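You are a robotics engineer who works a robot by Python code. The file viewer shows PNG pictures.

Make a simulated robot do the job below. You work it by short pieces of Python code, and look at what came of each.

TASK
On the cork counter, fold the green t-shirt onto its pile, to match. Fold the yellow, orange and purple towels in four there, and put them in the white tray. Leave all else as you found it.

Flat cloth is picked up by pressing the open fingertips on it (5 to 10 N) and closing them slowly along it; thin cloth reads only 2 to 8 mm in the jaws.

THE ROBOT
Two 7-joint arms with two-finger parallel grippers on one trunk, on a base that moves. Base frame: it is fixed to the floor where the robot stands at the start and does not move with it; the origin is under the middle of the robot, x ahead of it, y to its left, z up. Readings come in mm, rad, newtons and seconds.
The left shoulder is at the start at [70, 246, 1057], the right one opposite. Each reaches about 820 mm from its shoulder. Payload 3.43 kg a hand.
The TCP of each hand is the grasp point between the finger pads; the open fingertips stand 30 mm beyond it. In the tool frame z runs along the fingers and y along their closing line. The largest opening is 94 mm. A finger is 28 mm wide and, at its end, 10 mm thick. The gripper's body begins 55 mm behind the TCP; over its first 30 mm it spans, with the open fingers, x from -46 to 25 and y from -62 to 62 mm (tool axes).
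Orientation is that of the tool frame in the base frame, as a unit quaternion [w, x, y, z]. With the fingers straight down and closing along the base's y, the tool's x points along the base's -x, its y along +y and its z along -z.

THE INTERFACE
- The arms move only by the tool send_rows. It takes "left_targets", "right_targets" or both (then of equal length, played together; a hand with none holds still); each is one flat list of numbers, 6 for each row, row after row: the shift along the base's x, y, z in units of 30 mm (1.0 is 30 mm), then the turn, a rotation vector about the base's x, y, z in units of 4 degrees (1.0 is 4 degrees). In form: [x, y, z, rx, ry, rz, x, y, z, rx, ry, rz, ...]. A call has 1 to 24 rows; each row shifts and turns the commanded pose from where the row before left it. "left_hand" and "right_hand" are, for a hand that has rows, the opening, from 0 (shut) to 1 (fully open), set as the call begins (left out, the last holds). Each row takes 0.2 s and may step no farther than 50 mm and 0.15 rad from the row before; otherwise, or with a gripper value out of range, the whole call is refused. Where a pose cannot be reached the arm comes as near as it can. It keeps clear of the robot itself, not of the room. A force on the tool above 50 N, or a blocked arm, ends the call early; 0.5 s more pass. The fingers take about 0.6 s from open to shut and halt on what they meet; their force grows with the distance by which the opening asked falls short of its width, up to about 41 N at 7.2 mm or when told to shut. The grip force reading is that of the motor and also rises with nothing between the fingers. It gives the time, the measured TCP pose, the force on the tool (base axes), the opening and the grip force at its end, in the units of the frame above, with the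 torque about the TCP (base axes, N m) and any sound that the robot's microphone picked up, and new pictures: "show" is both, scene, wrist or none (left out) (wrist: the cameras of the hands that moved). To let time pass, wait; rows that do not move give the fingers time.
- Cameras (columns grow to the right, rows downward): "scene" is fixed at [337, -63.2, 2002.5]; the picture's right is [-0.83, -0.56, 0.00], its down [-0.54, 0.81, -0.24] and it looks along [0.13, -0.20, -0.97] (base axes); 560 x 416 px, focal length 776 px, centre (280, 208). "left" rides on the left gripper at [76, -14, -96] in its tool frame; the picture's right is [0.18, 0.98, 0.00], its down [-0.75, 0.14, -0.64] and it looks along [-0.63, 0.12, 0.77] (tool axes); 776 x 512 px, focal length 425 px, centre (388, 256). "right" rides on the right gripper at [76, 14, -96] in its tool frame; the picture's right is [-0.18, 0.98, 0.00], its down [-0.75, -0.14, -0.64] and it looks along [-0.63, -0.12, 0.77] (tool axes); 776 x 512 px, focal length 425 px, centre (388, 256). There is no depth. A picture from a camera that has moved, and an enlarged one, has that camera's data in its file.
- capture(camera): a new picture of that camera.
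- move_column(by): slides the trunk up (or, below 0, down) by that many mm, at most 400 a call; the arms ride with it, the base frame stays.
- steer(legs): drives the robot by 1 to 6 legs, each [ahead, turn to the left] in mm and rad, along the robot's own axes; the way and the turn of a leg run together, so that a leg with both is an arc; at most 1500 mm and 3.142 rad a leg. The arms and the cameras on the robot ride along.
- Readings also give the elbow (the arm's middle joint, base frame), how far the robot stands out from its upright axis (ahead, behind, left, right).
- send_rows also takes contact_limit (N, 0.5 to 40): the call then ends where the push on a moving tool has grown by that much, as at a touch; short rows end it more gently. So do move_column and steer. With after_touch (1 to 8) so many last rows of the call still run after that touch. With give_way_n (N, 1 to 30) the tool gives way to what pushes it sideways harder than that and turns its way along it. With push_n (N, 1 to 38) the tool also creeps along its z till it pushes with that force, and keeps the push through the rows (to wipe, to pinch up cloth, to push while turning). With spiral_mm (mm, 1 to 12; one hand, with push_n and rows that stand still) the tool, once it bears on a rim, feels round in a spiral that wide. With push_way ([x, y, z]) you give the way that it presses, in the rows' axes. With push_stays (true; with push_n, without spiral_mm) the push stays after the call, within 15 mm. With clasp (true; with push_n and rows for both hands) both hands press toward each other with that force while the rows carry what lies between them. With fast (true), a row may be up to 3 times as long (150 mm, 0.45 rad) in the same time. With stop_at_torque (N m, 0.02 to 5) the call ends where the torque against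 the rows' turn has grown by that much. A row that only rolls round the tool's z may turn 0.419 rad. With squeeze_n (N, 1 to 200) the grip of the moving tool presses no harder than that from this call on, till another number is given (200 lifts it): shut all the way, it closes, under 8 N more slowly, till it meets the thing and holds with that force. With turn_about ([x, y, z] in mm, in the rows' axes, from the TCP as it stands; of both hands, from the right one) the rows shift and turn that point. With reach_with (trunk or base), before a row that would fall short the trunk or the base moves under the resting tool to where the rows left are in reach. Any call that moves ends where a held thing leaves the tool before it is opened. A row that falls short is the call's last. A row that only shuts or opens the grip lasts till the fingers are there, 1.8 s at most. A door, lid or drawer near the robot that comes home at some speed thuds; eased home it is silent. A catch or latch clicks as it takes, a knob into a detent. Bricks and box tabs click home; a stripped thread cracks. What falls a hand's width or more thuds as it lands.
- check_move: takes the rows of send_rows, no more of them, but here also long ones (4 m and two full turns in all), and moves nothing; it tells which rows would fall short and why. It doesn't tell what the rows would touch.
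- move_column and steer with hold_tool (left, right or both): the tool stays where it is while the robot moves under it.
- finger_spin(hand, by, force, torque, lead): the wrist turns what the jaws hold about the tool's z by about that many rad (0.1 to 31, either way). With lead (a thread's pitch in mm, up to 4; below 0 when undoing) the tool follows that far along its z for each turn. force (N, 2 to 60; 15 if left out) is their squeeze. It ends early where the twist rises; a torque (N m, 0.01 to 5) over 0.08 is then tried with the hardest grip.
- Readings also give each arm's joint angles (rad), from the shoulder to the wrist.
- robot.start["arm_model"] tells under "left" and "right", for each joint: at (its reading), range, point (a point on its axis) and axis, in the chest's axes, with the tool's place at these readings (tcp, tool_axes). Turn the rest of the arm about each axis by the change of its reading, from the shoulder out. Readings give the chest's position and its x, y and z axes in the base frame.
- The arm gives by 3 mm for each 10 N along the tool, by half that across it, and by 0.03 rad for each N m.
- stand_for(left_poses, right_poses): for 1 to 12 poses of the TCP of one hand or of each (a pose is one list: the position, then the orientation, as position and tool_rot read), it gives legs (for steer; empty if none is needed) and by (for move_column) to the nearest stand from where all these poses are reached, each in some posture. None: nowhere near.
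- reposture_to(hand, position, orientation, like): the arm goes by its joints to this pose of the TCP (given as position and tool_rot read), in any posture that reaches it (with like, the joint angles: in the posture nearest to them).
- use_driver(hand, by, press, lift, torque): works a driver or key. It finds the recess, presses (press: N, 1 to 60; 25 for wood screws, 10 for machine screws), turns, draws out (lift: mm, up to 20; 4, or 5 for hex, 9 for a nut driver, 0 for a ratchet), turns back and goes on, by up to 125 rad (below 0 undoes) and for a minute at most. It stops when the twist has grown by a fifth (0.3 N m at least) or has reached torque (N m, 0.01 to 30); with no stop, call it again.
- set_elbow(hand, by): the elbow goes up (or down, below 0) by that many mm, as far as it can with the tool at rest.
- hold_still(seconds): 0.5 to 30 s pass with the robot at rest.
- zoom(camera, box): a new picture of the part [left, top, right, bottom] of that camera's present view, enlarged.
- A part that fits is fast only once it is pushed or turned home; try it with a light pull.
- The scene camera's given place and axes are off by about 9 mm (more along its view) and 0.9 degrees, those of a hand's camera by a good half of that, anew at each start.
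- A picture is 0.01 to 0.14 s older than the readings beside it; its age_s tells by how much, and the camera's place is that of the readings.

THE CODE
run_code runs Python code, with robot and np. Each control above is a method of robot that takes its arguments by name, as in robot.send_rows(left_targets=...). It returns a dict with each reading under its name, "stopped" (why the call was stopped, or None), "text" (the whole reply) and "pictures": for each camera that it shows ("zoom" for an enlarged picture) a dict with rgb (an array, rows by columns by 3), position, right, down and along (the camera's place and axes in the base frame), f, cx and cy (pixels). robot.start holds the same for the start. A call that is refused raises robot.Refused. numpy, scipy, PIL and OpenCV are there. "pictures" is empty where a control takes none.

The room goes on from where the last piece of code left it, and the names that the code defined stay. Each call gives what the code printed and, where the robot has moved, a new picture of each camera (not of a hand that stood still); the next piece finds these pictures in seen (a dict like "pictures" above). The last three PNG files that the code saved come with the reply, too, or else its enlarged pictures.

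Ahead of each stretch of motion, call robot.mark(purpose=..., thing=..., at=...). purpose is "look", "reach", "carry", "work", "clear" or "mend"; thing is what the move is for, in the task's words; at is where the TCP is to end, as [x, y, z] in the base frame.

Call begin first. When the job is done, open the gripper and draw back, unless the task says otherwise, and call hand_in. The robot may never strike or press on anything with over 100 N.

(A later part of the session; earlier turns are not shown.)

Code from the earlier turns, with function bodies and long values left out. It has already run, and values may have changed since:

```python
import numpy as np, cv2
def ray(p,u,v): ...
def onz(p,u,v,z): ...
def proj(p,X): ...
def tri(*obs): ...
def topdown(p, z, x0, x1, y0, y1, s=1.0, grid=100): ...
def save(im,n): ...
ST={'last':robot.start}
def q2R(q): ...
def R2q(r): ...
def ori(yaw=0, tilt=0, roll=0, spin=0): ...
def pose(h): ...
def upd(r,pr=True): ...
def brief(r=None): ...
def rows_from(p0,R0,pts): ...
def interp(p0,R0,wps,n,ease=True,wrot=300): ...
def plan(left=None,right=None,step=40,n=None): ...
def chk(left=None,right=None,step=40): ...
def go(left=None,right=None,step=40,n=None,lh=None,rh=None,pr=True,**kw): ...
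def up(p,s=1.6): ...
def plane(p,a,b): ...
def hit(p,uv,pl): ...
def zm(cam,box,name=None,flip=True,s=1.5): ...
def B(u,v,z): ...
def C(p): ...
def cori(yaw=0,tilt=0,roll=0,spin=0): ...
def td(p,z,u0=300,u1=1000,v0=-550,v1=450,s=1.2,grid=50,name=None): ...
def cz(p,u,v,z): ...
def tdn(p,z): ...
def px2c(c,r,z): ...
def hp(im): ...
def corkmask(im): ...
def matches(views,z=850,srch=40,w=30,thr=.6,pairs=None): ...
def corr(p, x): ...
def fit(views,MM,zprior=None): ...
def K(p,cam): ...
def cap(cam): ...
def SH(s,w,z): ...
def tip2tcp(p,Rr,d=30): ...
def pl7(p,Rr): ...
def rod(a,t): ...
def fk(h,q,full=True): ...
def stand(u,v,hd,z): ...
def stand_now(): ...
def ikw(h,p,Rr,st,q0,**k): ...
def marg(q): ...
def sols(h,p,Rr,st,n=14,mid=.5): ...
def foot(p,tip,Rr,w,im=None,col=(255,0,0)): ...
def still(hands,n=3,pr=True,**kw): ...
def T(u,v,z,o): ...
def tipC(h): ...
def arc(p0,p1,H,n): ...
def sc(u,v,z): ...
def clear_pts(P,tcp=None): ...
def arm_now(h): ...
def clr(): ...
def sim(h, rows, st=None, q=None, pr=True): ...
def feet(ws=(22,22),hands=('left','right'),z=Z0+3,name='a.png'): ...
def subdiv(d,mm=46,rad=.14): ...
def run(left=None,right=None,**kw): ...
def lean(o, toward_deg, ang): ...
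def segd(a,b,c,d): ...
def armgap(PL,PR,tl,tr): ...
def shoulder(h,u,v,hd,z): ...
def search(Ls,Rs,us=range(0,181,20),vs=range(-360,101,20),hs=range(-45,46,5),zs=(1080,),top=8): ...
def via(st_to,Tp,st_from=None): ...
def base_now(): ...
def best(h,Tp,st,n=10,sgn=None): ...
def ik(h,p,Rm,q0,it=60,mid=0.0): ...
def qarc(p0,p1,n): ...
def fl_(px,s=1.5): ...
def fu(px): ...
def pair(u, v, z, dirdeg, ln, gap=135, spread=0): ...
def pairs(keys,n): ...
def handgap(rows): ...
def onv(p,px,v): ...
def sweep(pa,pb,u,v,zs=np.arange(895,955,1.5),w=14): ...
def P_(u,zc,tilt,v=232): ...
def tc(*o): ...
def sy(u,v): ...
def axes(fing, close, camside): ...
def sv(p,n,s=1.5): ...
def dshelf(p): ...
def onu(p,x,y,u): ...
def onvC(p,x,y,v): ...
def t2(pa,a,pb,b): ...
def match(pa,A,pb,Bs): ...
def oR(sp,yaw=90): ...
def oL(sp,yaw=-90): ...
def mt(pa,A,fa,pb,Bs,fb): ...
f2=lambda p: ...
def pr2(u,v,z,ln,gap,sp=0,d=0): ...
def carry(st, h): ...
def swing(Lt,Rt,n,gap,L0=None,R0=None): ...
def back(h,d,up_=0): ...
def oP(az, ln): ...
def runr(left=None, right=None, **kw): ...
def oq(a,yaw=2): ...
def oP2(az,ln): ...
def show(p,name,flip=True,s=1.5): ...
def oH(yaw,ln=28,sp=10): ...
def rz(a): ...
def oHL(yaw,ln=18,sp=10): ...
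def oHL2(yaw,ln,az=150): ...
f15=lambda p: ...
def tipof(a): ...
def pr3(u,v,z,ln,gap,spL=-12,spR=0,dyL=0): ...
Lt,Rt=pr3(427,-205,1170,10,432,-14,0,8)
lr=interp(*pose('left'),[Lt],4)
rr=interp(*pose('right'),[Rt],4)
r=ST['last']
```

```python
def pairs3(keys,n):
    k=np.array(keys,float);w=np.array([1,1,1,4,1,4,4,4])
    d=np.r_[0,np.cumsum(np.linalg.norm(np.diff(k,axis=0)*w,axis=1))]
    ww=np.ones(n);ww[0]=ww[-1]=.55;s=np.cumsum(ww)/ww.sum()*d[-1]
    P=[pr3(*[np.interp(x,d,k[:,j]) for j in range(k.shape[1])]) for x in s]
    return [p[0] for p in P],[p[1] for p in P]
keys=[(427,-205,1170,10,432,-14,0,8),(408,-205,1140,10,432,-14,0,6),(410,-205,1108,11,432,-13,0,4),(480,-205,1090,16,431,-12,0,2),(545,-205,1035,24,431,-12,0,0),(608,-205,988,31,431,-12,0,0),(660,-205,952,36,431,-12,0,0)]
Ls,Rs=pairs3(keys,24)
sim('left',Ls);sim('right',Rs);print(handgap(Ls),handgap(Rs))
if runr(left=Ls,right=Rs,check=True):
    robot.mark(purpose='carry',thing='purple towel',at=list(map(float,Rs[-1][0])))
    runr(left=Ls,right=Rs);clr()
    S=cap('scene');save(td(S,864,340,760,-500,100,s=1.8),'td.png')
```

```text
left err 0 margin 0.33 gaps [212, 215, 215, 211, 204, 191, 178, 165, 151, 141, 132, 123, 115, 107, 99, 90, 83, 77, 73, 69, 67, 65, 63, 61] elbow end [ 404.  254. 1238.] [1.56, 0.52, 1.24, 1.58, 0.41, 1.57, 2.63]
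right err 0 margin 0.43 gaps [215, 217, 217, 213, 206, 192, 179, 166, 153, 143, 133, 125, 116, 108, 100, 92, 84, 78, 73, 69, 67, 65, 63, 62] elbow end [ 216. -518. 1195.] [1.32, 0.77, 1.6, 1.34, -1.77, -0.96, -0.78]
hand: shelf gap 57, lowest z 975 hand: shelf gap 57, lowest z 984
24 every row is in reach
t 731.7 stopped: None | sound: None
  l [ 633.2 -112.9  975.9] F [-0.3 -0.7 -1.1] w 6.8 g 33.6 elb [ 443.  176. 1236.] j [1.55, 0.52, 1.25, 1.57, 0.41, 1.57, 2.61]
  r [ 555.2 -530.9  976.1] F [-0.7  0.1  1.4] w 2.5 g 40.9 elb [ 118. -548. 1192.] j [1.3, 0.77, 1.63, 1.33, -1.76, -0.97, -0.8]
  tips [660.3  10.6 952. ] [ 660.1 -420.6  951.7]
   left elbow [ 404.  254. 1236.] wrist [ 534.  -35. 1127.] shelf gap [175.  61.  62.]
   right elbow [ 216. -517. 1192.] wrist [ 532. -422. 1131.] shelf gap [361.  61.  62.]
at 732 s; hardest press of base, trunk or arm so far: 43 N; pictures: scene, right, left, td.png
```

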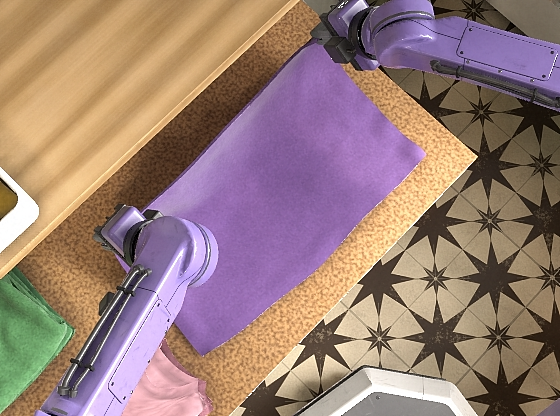

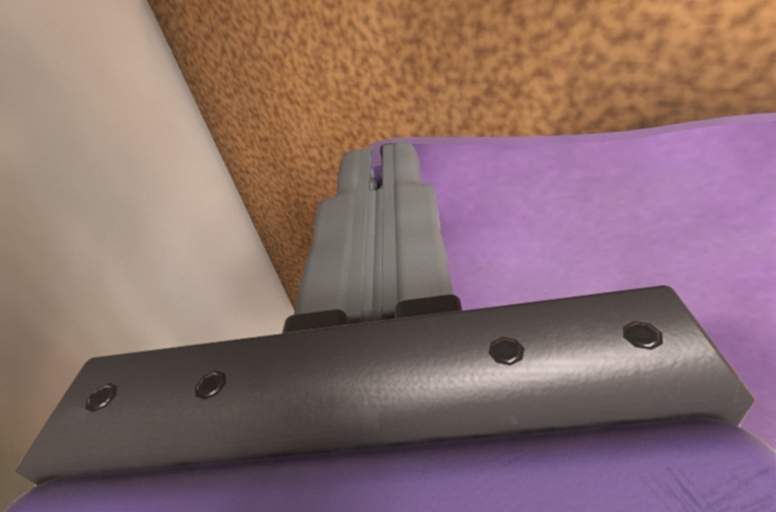

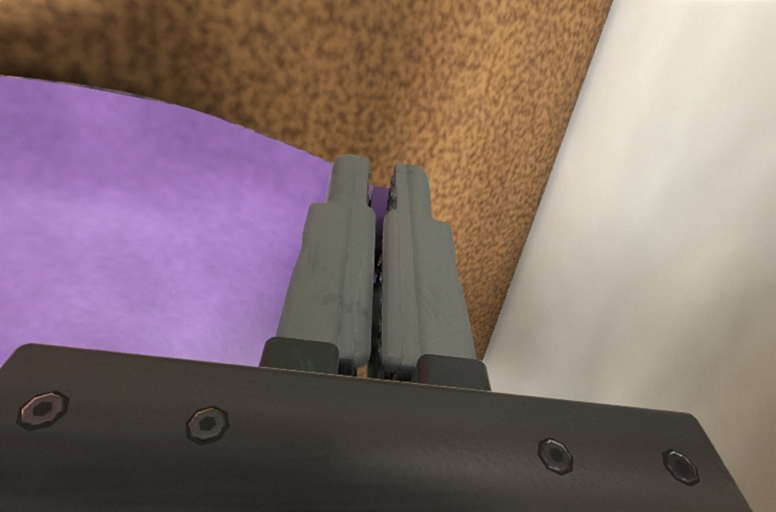

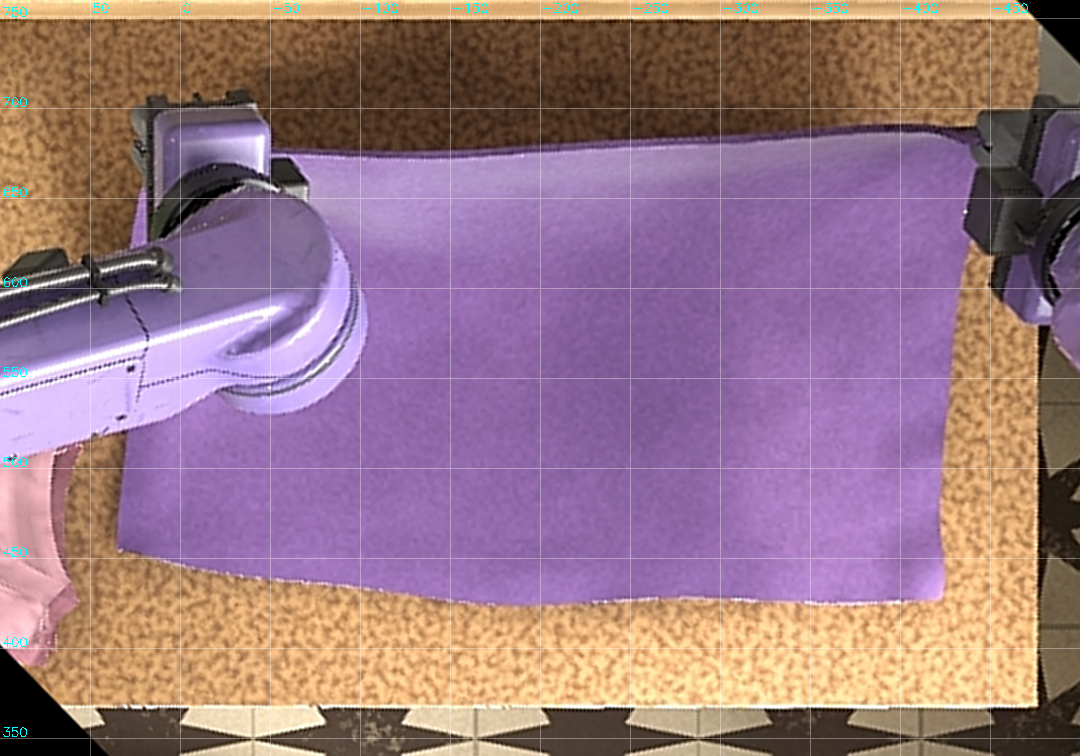

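```python
def pr4(u,v,z,ln,gap,d,spL=-10):
    a=np.radians(d);lv=np.array([-np.sin(a),np.cos(a)])*gap/2
    oL_=lean(lean(cori(d-90),d+90,spL),d+180,ln);oR_=lean(cori(d+90),d+180,ln)
    return T(u+lv[0],v+lv[1],z,oL_),T(u-lv[0],v-lv[1],z,oR_)
def pairs4(keys,n):
    k=np.array(keys,float);w=np.array([1,1,1,4,1,4,4])
    d=np.r_[0,np.cumsum(np.linalg.norm(np.diff(k,axis=0)*w,axis=1))]
    ww=np.ones(n);ww[0]=ww[-1]=.55;s=np.cumsum(ww)/ww.sum()*d[-1]
    P=[pr4(*[np.interp(x,d,k[:,j]) for j in range(k.shape[1])]) for x in s]
    return [p[0] for p in P],[p[1] for p in P]
keys=[(660,-205,952,36,431,0,-12),(612,-202,968,38,431,-1.5,-12),(563,-198,963,41,431,-3,-11),(516,-196,938,43,431,-4,-10),(487,-195,906,45,431,-4.2,-10),(467,-195,885,45,431,-4.2,-10)]
Ls,Rs=pairs4(keys,14)
print(tipof(Ls[-1]),tipof(Rs[-1]))
sim('left',Ls);sim('right',Rs);print(handgap(Ls),handgap(Rs))
if runr(left=Ls,right=Rs,check=True):
    robot.mark(purpose='work',thing='purple towel',at=list(map(float,Rs[-1][0])))
    runr(left=Ls,right=Rs);clr()
    S=cap('scene');save(td(S,870,340,760,-500,100,s=1.8),'td.png')
```

```text
[482.8  19.9 885. ] [ 451.2 -409.9  885. ]
left err 0 margin 0.24 gaps [69, 80, 90, 104, 120, 137, 154, 172, 190, 199, 203, 208, 214, 218] elbow end [ 362.  310. 1144.] [1.14, 0.71, 1.28, 2.15, -0.43, 1.99, 2.75]
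right err 0 margin 0.16 gaps [70, 84, 97, 114, 134, 154, 174, 195, 215, 234, 253, 271, 288, 298] elbow end [  59. -583. 1191.] [0.92, 1.32, 1.58, 2.15, -2.71, -0.88, 0.01]
hand: shelf gap 68, lowest z 894 hand: shelf gap 70, lowest z 901
14 every row is in reach
t 736.0 stopped: None | sound: None
  l [456.  -67.7 906.1] F [-0.3  0.1 -1.7] w 6.8 g 33.2 elb [ 415.  235. 1150.] j [1.18, 0.7, 1.24, 2.15, -0.42, 1.99, 2.79]
  r [ 349.  -479.7  907.4] F [-0.5 -0.5  1.7] w 2.5 g 41.2 elb [ -45. -585. 1195.] j [0.98, 1.32, 1.51, 2.15, -2.72, -0.88, 0.04]
  tips [482.1  20.2 885.4] [ 451.8 -409.8  886.3]
   left elbow [ 365.  307. 1150.] wrist [ 326.   -6. 1038.] shelf gap [214. 217. 274.]
   right elbow [  63. -583. 1195.] wrist [ 296. -397. 1041.] shelf gap [514. 313. 298.]
at 736 s; hardest press of base, trunk or arm so far: 43 N; pictures: scene, right, left, td.png
```

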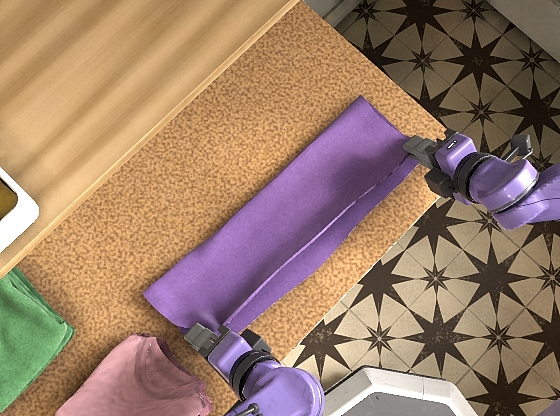

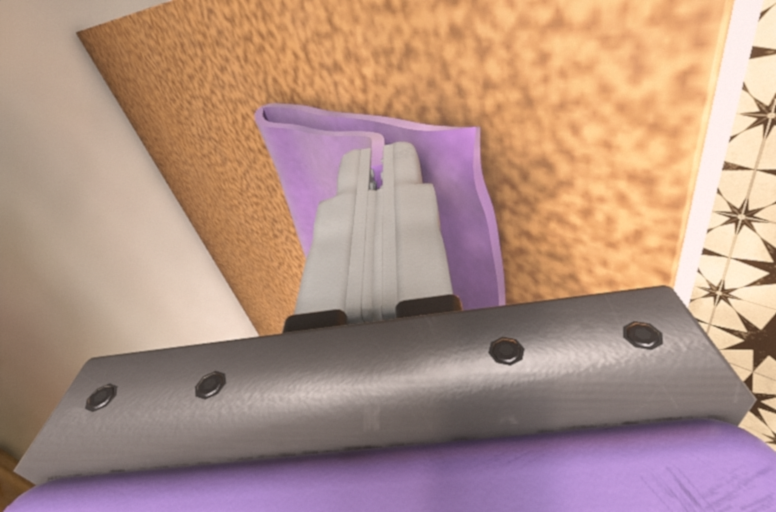

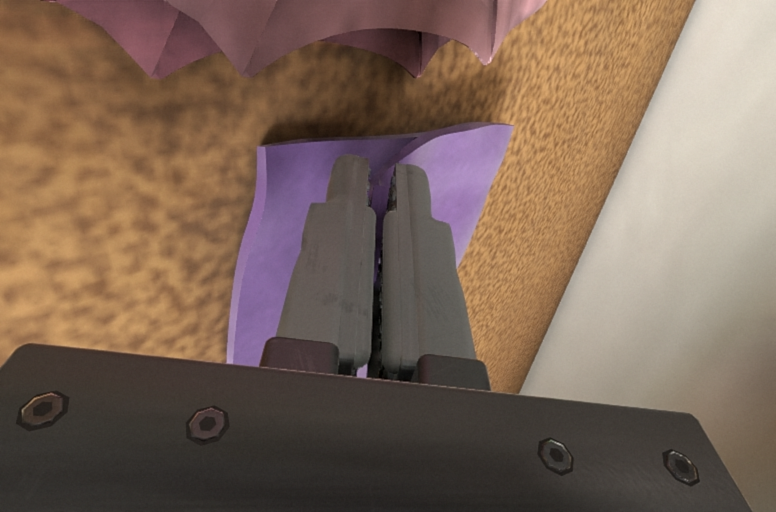

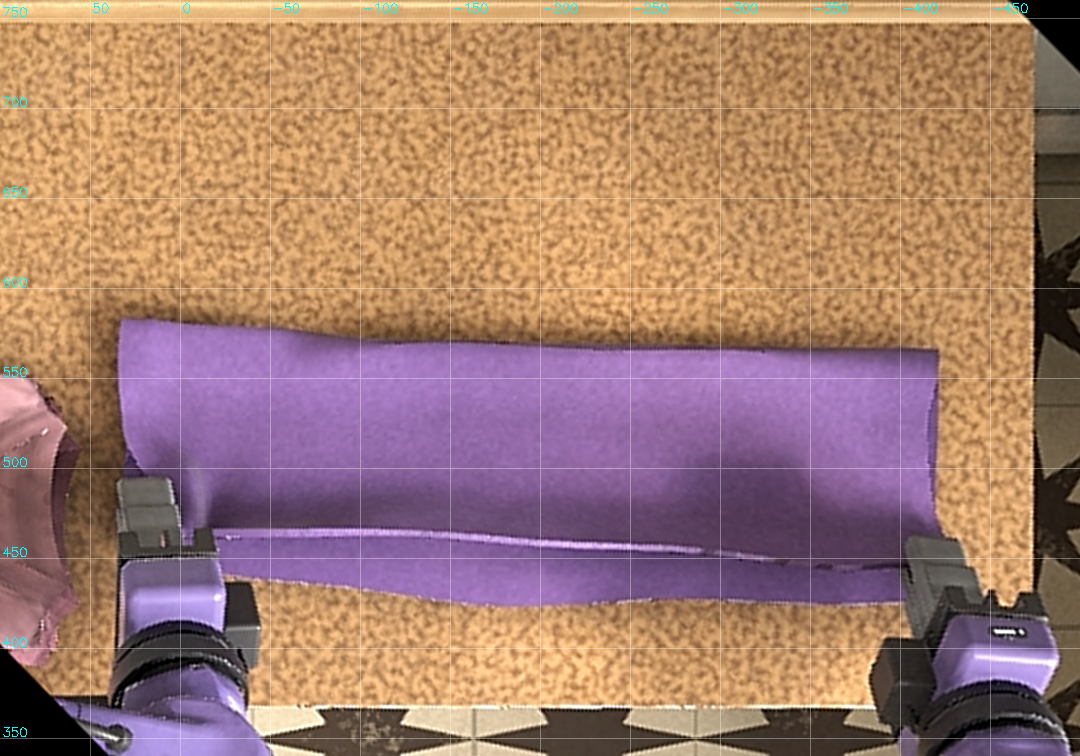

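```python
p,R=pose('right');t=tipC('right')
g=T(t[0]-13,t[1]+1,883,R);pl_=pose('left');tl=tipC('left');gl=T(tl[0],tl[1],883,pl_[1])
if runr(right=[g],check=True):
    runr(left=[gl],right=[g],pr=False)
    robot.mark(purpose='clear',thing='purple towel',at=list(map(float,back('right',48,8)[0])))
    still(['left','right'],2,left_hand=18/94,right_hand=18/94,pr=False)
    lr=interp(*pose('left'),[back('left',48,8)],3);rr=interp(*pose('right'),[back('right',48,8)],3)
    runr(left=lr,right=rr)
    S=cap('scene');save(td(S,870,340,760,-500,100,s=1.8),'td.png')
```

```text
1 every row is in reach
t 738.7 stopped: None | sound: None
  l [421.1 -67.5 944.3] F [-0.5  1.4 -1.7] w 17.7 g 0.1 elb [ 424.  225. 1169.] j [1.27, 0.67, 1.21, 2.29, -0.45, 2.19, 2.73]
  r [ 303.8 -467.2  945.4] F [-0.9 -0.8  1.4] w 17.6 g 0.1 elb [ -90. -583. 1224.] j [1.0, 1.51, 1.5, 2.37, -2.7, -0.93, 0.05]
  tips [447.6  14.1 923.5] [ 405.1 -405.7  924.3]
at 739 s; hardest press of base, trunk or arm so far: 43 N; pictures: scene, right, left, td.png
```

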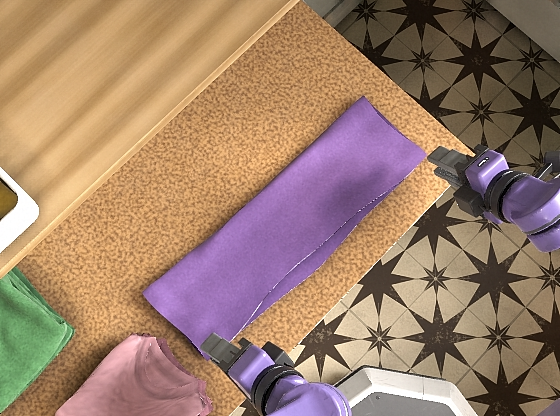

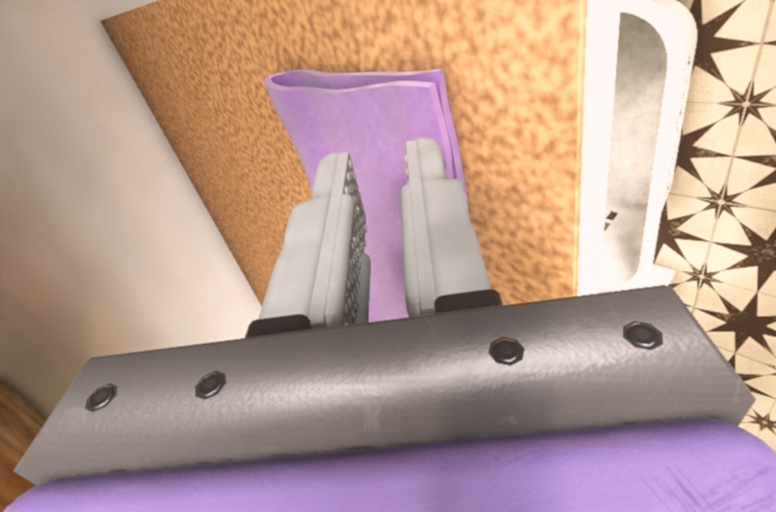

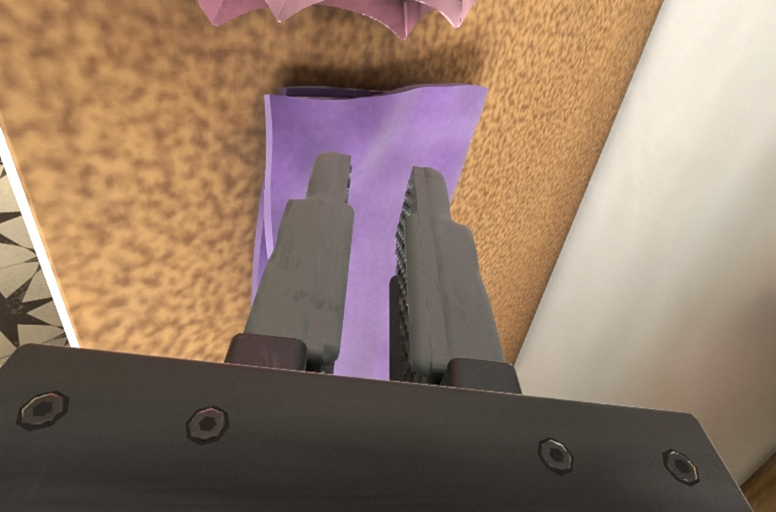

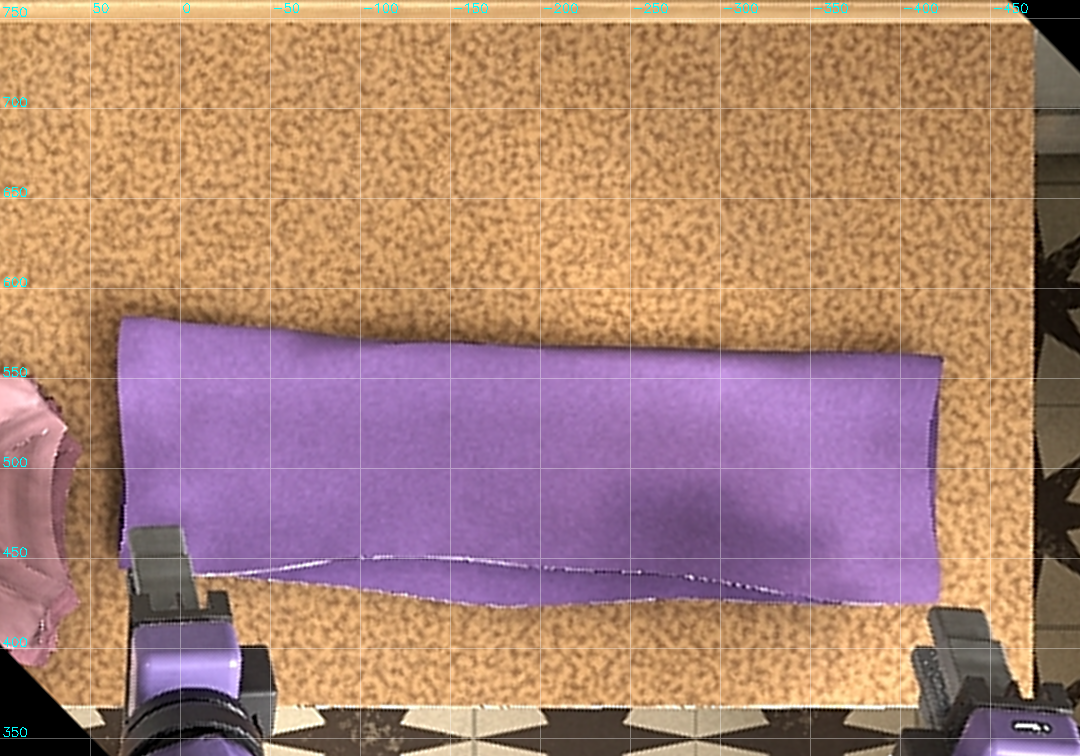

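```python
pl0,ol0=pose('left');pr0,or0=pose('right')
wl=[T(445,40,975,lean(cori(-95),180,25)),T(465,240,1040,lean(cori(-150),100,14))]
yw=-2.5
pre=T(514,3,905,oq(4.3,yw))
wr=[T(430,-360,965,lean(cori(75),180,22)),T(480,-170,965,lean(cori(30),200,8)),T(512,-10,935,oq(3,yw)),pre]
n=18
lr=interp(pl0,ol0,wl,12)+[wl[-1]]*(n-12);rr=interp(pr0,or0,wr,n)
sim('left',lr);q=sim('right',rr)
runr(left=lr,right=rr,check=True)
print([int(np.linalg.norm(tipof(a)-tipof(b))) for a,b in zip(lr,rr)])
```

```text
left err 0 margin 0.05 gaps [207, 221, 224, 208, 198, 187, 176, 165, 153, 142, 130, 124, 124, 124, 124, 124, 124, 124] elbow end [ 172.  471. 1260.] [1.33, 1.69, 1.81, 2.15, 1.27, 1.64, 0.66]
right err 0 margin 0.11 gaps [307, 281, 255, 230, 213, 200, 187, 175, 162, 149, 136, 123, 112, 100, 89, 77, 73, 79] elbow end [ 308. -239. 1181.] [1.31, -0.29, 1.51, 0.86, -1.25, -1.79, 1.59]
18 every row is in reach
[419, 416, 412, 416, 419, 418, 417, 416, 416, 416, 416, 403, 374, 345, 317, 290, 275, 277]
at 739 s; hardest press of base, trunk or arm so far: 43 N; pictures: scene
```

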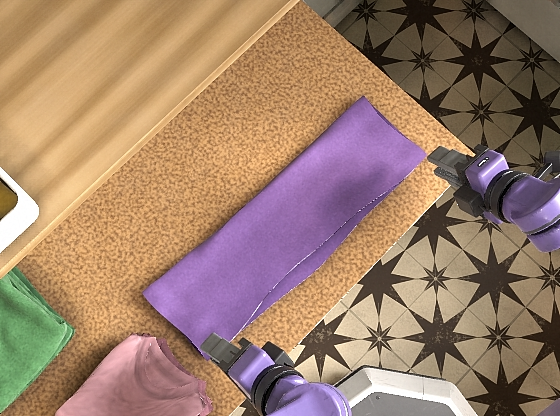

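```python
gP=T(514,3.5,864.5,oq(4.3,yw))
if runr(right=rr+interp(*pre,[gP],2),left=lr+[wl[-1]]*2,check=True):
    robot.mark(purpose='reach',thing='purple towel',at=list(map(float,gP[0])))
    runr(left=lr,right=rr,rh=66/94);clr()
    Rp=cap('right')
    im=foot(Rp,B(514,3.5,866),gP[1],66);save(cv2.resize(im[::-1,::-1].copy(),None,fx=1.5,fy=1.5),'foot.png')
    save(td(Rp,870,420,640,-120,120,s=3.5),'td.png')
```

```text
20 every row is in reach
t 742.9 stopped: None | sound: None
  l [ 500.8  158.4 1069.3] F [-1.   0.5 -0.4] w 17.7 g 0.1 elb [ 254.  432. 1258.] j [1.35, 1.69, 1.78, 2.15, 1.27, 1.64, 0.66]
  r [505.8 -88.7 935.1] F [-0.6 -0.1  0.3] w 66.5 g 0.0 elb [ 260. -292. 1184.] j [1.33, -0.28, 1.48, 0.87, -1.22, -1.77, 1.58]
  tips [ 464.9  239.8 1040.2] [513.4   2.8 905.2]
   left elbow [ 171.  471. 1258.] wrist [ 455.  293. 1254.] shelf gap [414. 131. 124.]
   right elbow [ 309. -240. 1184.] wrist [ 514.   19. 1125.] shelf gap [268.  80.  82.]
at 743 s; hardest press of base, trunk or arm so far: 43 N; pictures: scene, right, left, foot.png, td.png
```

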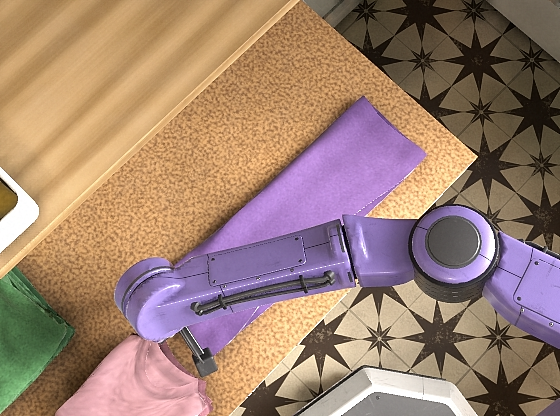

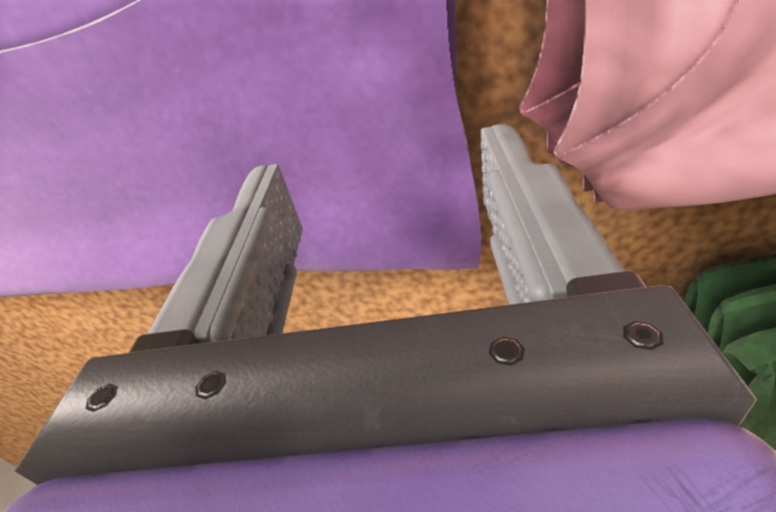

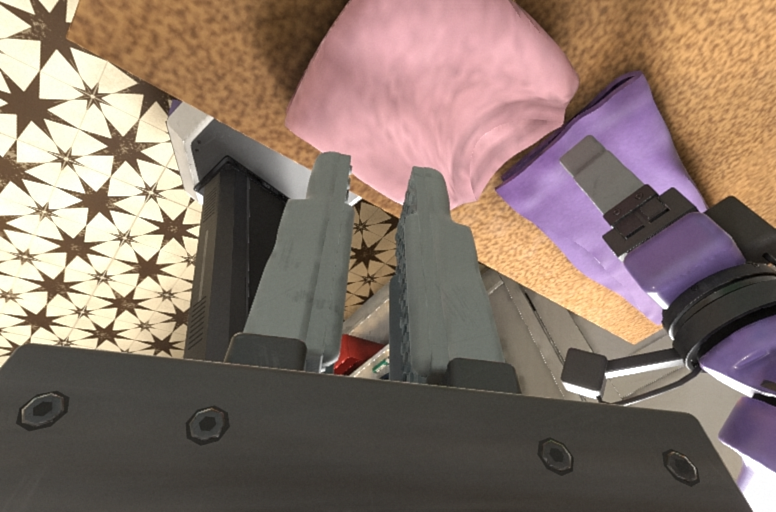

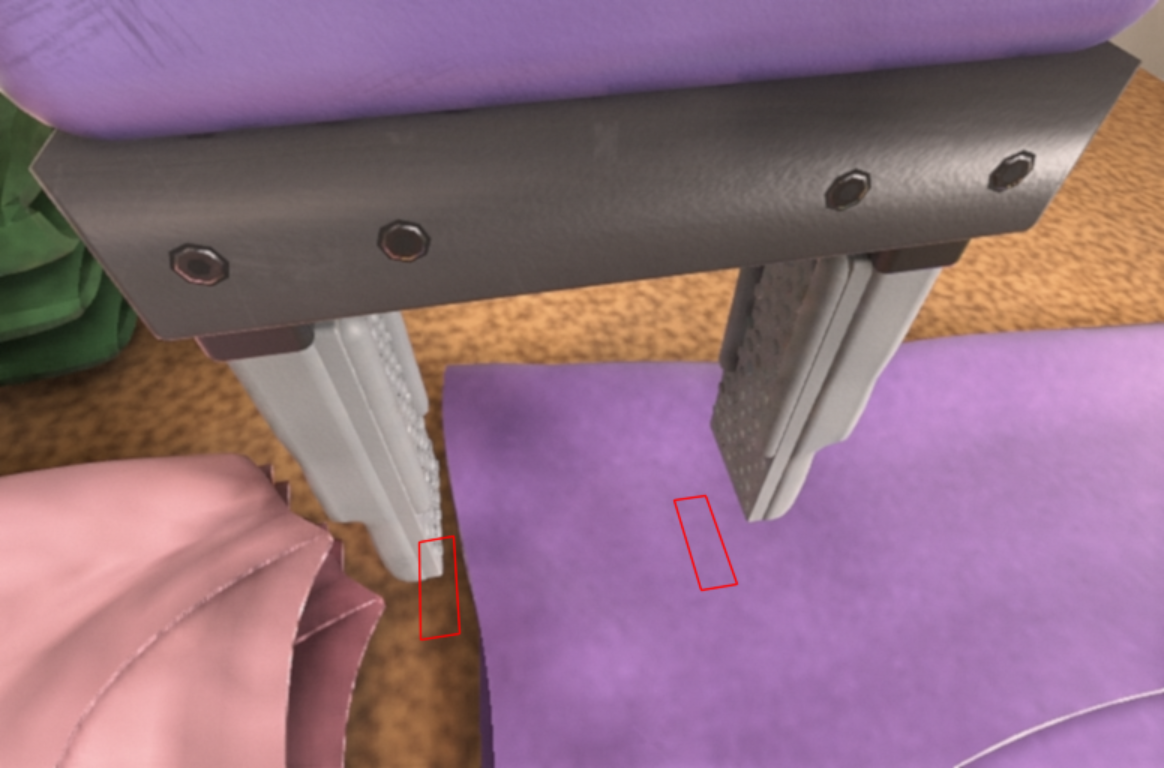

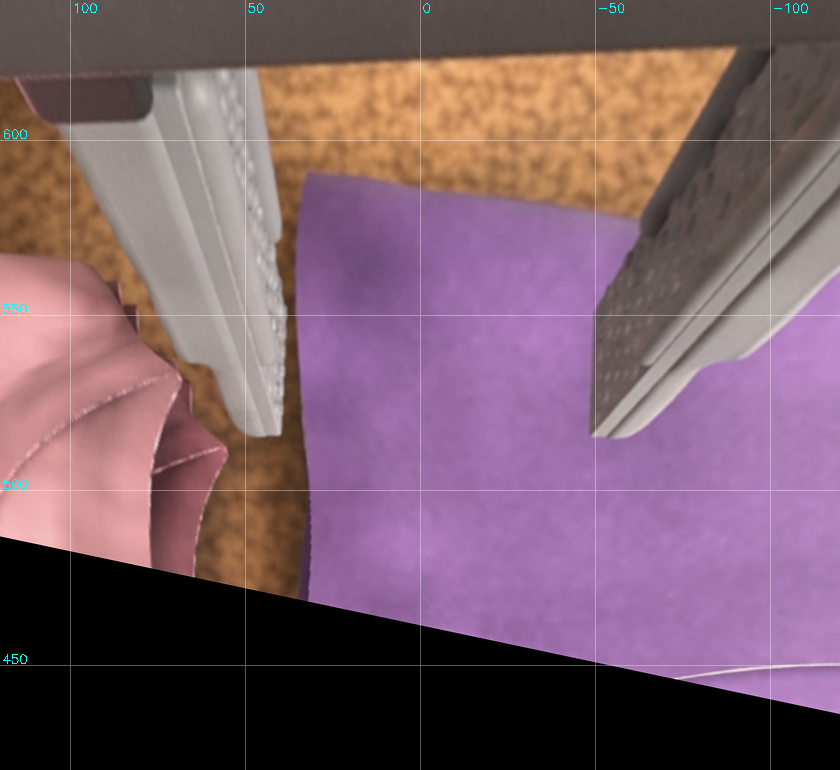

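```python
p,R=pose('right')
runr(right=interp(p,R,[T(514,3.5,872,gP[1])],2)+[gP])
r=still(['right'],4,right_hand=0,squeeze_n=22,push_n=6)
print(tipC('right'))
Zr=K(zm('right',[180,0,600,277],'Zr.png'),'right')
Zl=K(zm('left',[440,40,740,238],'Zl.png',flip=False),'left')
```

```text
t 743.8 stopped: None | sound: None
  l [ 500.7  159.  1069.2] F [-0.8  0.6 -0.4] w 17.7 g 0.0 elb [ 254.  432. 1258.] j [1.35, 1.69, 1.78, 2.15, 1.27, 1.64, 0.66]
  r [506.6 -87.7 894.9] F [-0.5  0.3  2.5] w 66.5 g 0.1 elb [ 254. -275. 1168.] j [1.27, -0.34, 1.42, 0.75, -1.27, -1.67, 1.51]
  tips [ 464.7  240.3 1040.1] [514.    3.7 865. ]
t 747.4 stopped: None | sound: None
  l [ 500.3  158.5 1069.4] F [-0.9  0.6 -0.5] w 17.7 g 0.0 elb [ 254.  432. 1258.] j [1.35, 1.69, 1.78, 2.15, 1.27, 1.64, 0.66]
  r [506.6 -88.8 896.5] F [ 0.3 -1.9  6.6] w 14.5 g 18.8 elb [ 255. -274. 1170.] j [1.28, -0.34, 1.41, 0.74, -1.26, -1.68, 1.5]
[514.4   2.4 866.6]
at 747 s; hardest press of base, trunk or arm so far: 43 N; pictures: scene, right, Zr.png, Zl.png
```

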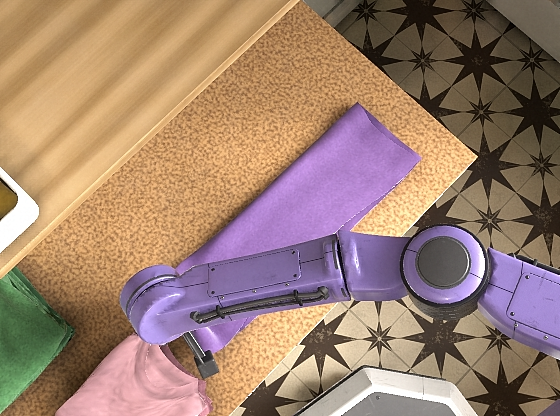

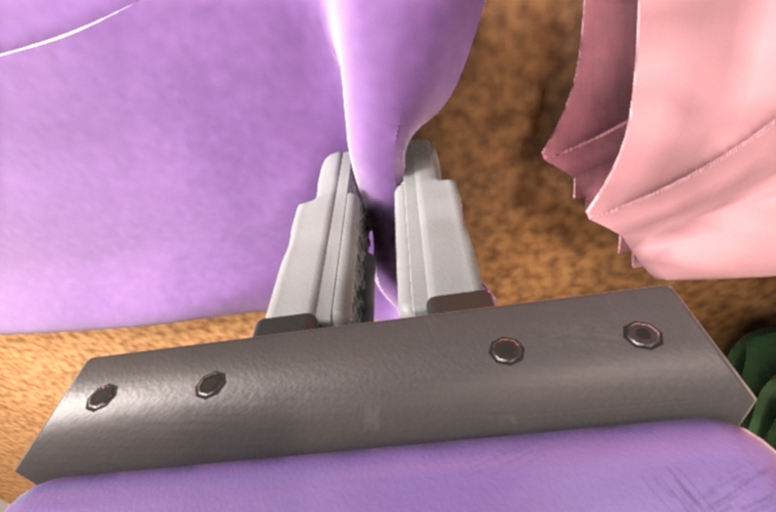

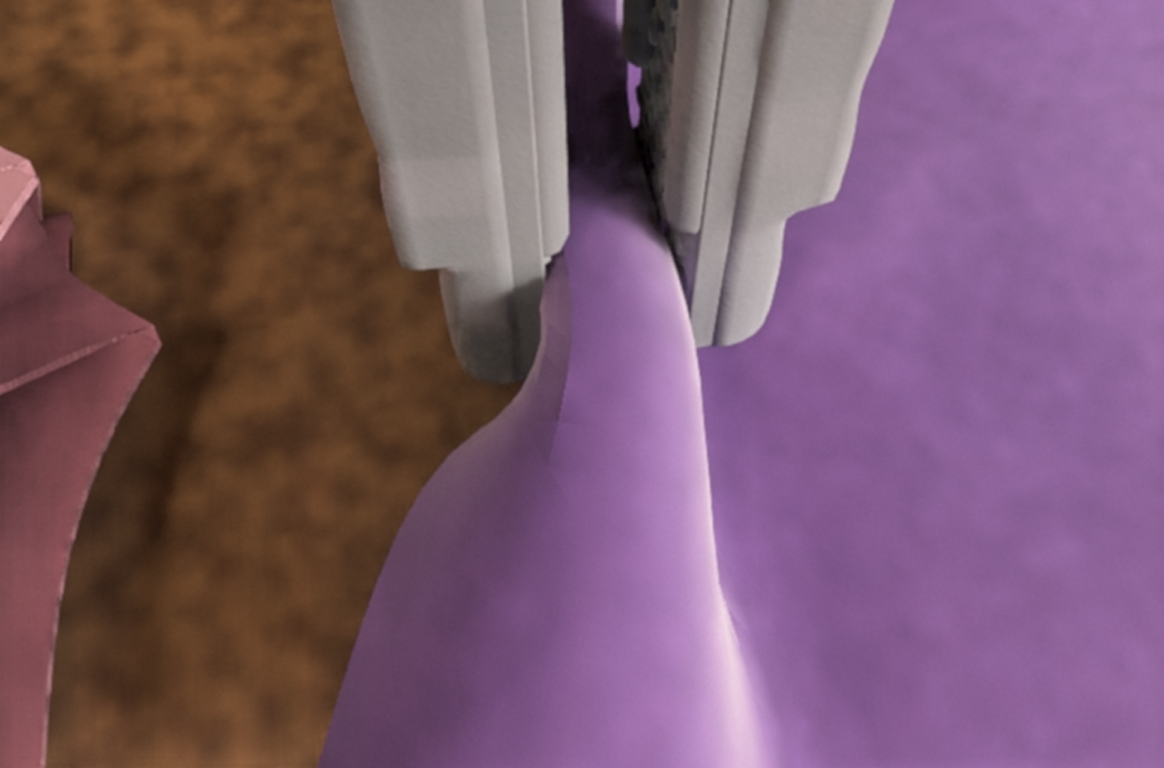

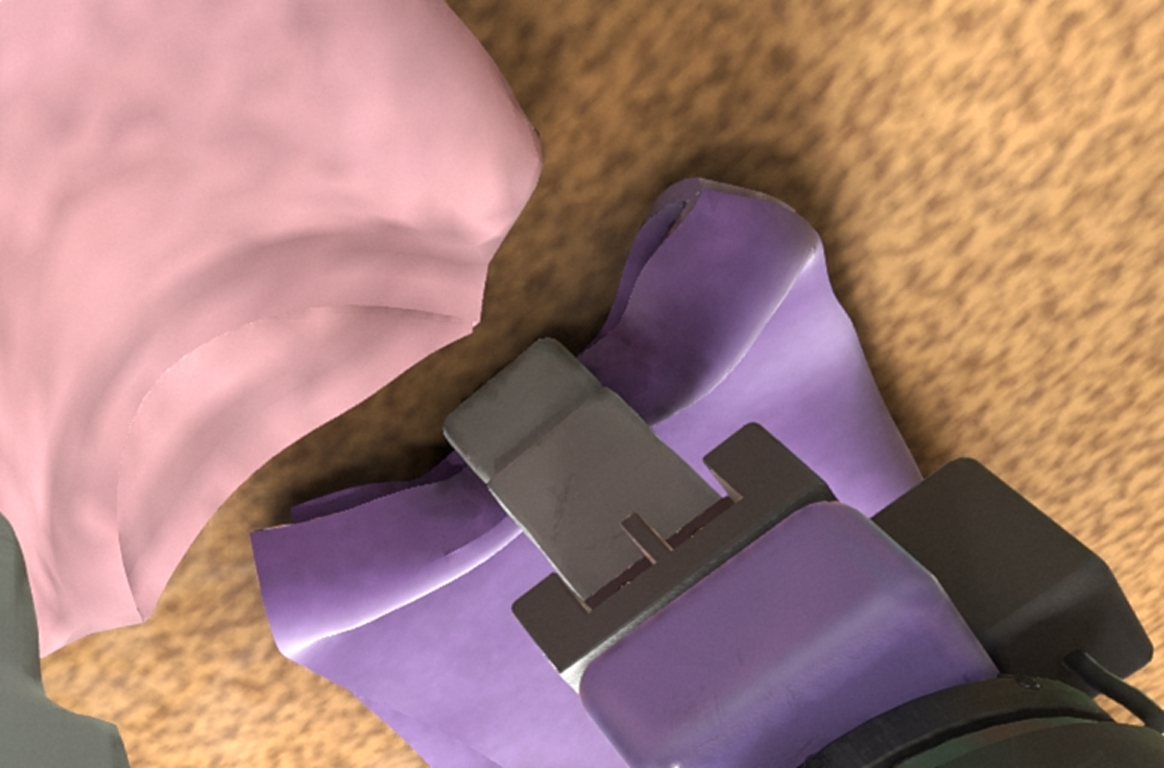

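```python
S=cap('scene');save(td(S,870,400,620,-470,-250,s=4,grid=20),'td.png')
```

```text
at 747 s; hardest press of base, trunk or arm so far: 43 N; pictures: td.png
```

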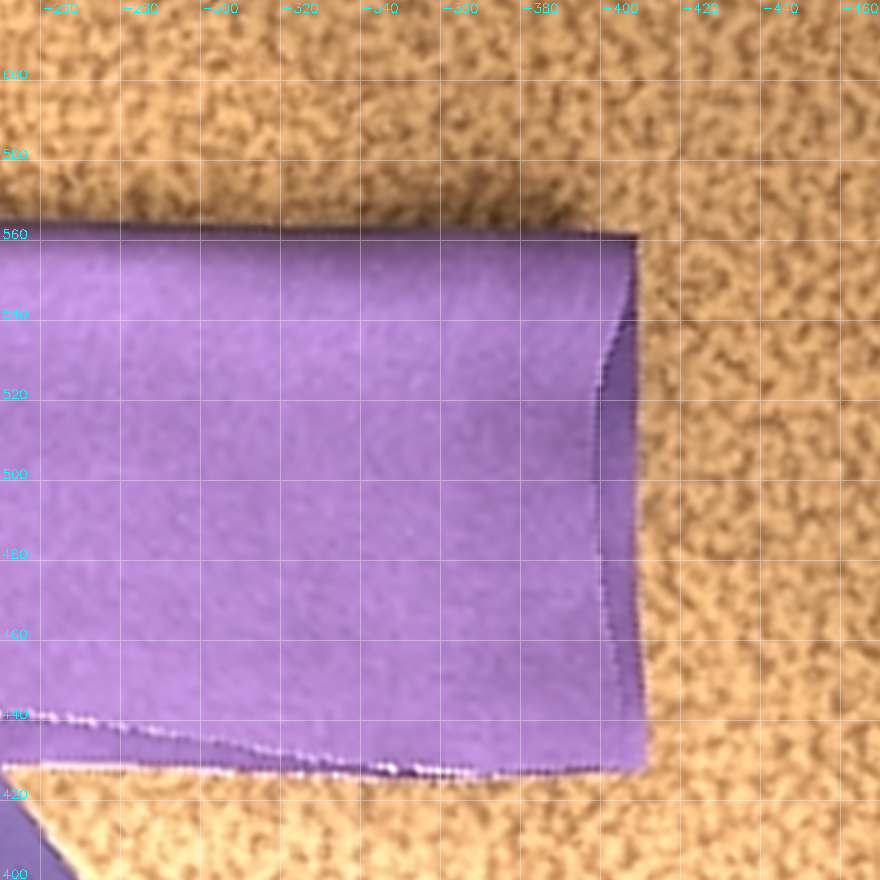

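```python
t=tipC('right');vF=-185;vE=-350
wp=[]
for th in np.linspace(0,180,19)[1:]:
    a=np.radians(th)
    if th<=90: v=vF+(t[1]-vF)*np.cos(a)*(1-.05*np.sin(2*a));z=t[2]+(1041-t[2])*np.sin(a)*(1-.05*np.sin(2*a))
    else: v=vF+(vF-vE)*np.cos(a);z=897+(1041-897)*np.sin(a)
    u=t[0]+(497-t[0])*(t[1]-v)/(t[1]-vE)
    ln=np.interp(th,[0,60,120,180],[4.3,0,-22,-38])
    wp.append(T(u,v,z,oq(ln,yw)))
sim('right',wp);print(handgap(wp))
if runr(right=wp,check=True):
    robot.mark(purpose='work',thing='purple towel',at=list(map(float,wp[-1][0])))
    runr(right=wp,rh=0,squeeze_n=30)
    S=cap('scene');save(td(S,878,380,640,-470,-120,s=3,grid=20),'td.png')
```

```text
right err 0 margin 0.14 gaps [83, 72, 67, 67, 69, 72, 74, 76, 78, 80, 81, 83, 84, 85, 88, 96, 110, 128] elbow end [ 165. -532. 1138.] [0.94, 0.87, 1.99, 1.33, -0.82, -1.51, 0.55]
hand: shelf gap 75, lowest z 925
18 every row is in reach
t 751.5 stopped: None | sound: None
  l [ 500.8  158.3 1069.3] F [-1.2  0.8 -0.3] w 17.7 g 0.1 elb [ 254.  432. 1258.] j [1.37, 1.69, 1.77, 2.15, 1.26, 1.65, 0.66]
  r [ 420.8 -452.3  917.7] F [-0.8  0.5  4. ] w 9.8 g 22.1 elb [  68.  -554.9 1143. ] j [0.97, 0.88, 1.93, 1.32, -0.79, -1.48, 0.52]
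  tips [ 464.9  239.7 1040.2] [ 497.  -349.3  894.3]
at 752 s; hardest press of base, trunk or arm so far: 43 N; pictures: scene, right, td.png
```

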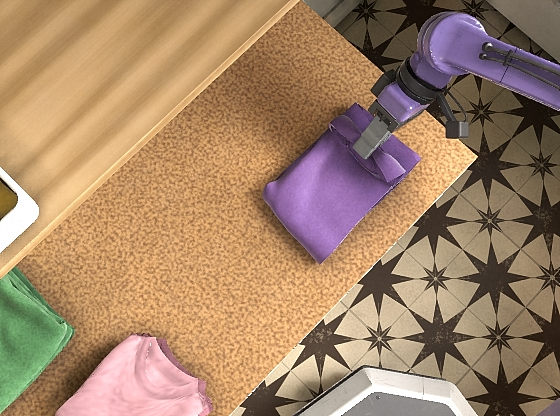

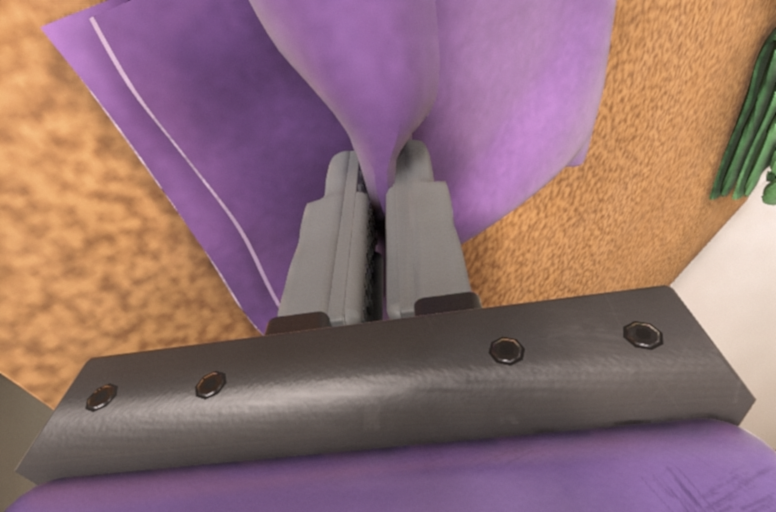

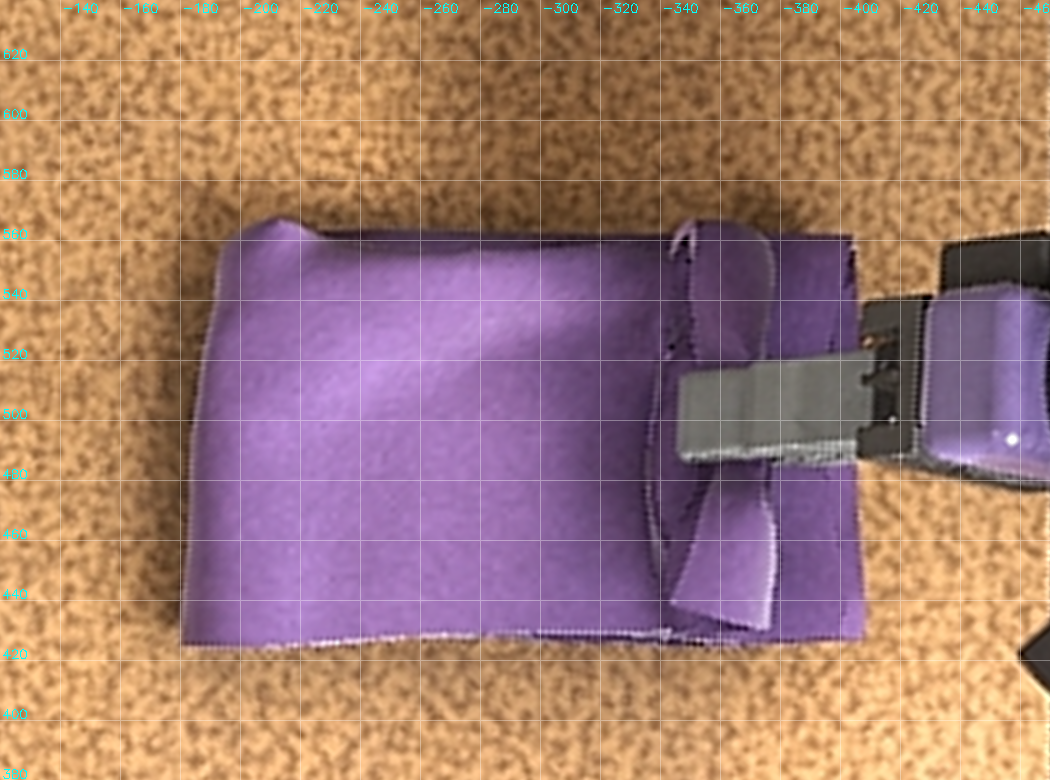

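```python
robot.mark(purpose='clear',thing='purple towel',at=list(map(float,back('right',85,10)[0])))
still(['right'],2,right_hand=36/94,pr=False)
rr=interp(*pose('right'),[back('right',85,10)],5)
runr(right=rr)
S=cap('scene');save(td(S,880,380,640,-470,-120,s=3,grid=20),'td.png')
```

```text
t 753.9 stopped: None | sound: None
  l [ 500.6  158.5 1069.2] F [-1.   0.6 -0.2] w 17.7 g 0.0 elb [ 254.   432.  1258.1] j [1.37, 1.69, 1.77, 2.15, 1.26, 1.65, 0.66]
  r [ 409.2 -504.2  994.3] F [-0.3  0.2  2.4] w 35.7 g 0.2 elb [  53. -571. 1176.] j [1.09, 0.98, 1.96, 1.33, -0.63, -1.69, 0.6]
  tips [ 464.7  239.8 1040.1] [ 494.8 -402.5  970.9]
at 754 s; hardest press of base, trunk or arm so far: 43 N; pictures: scene, right, td.png
```

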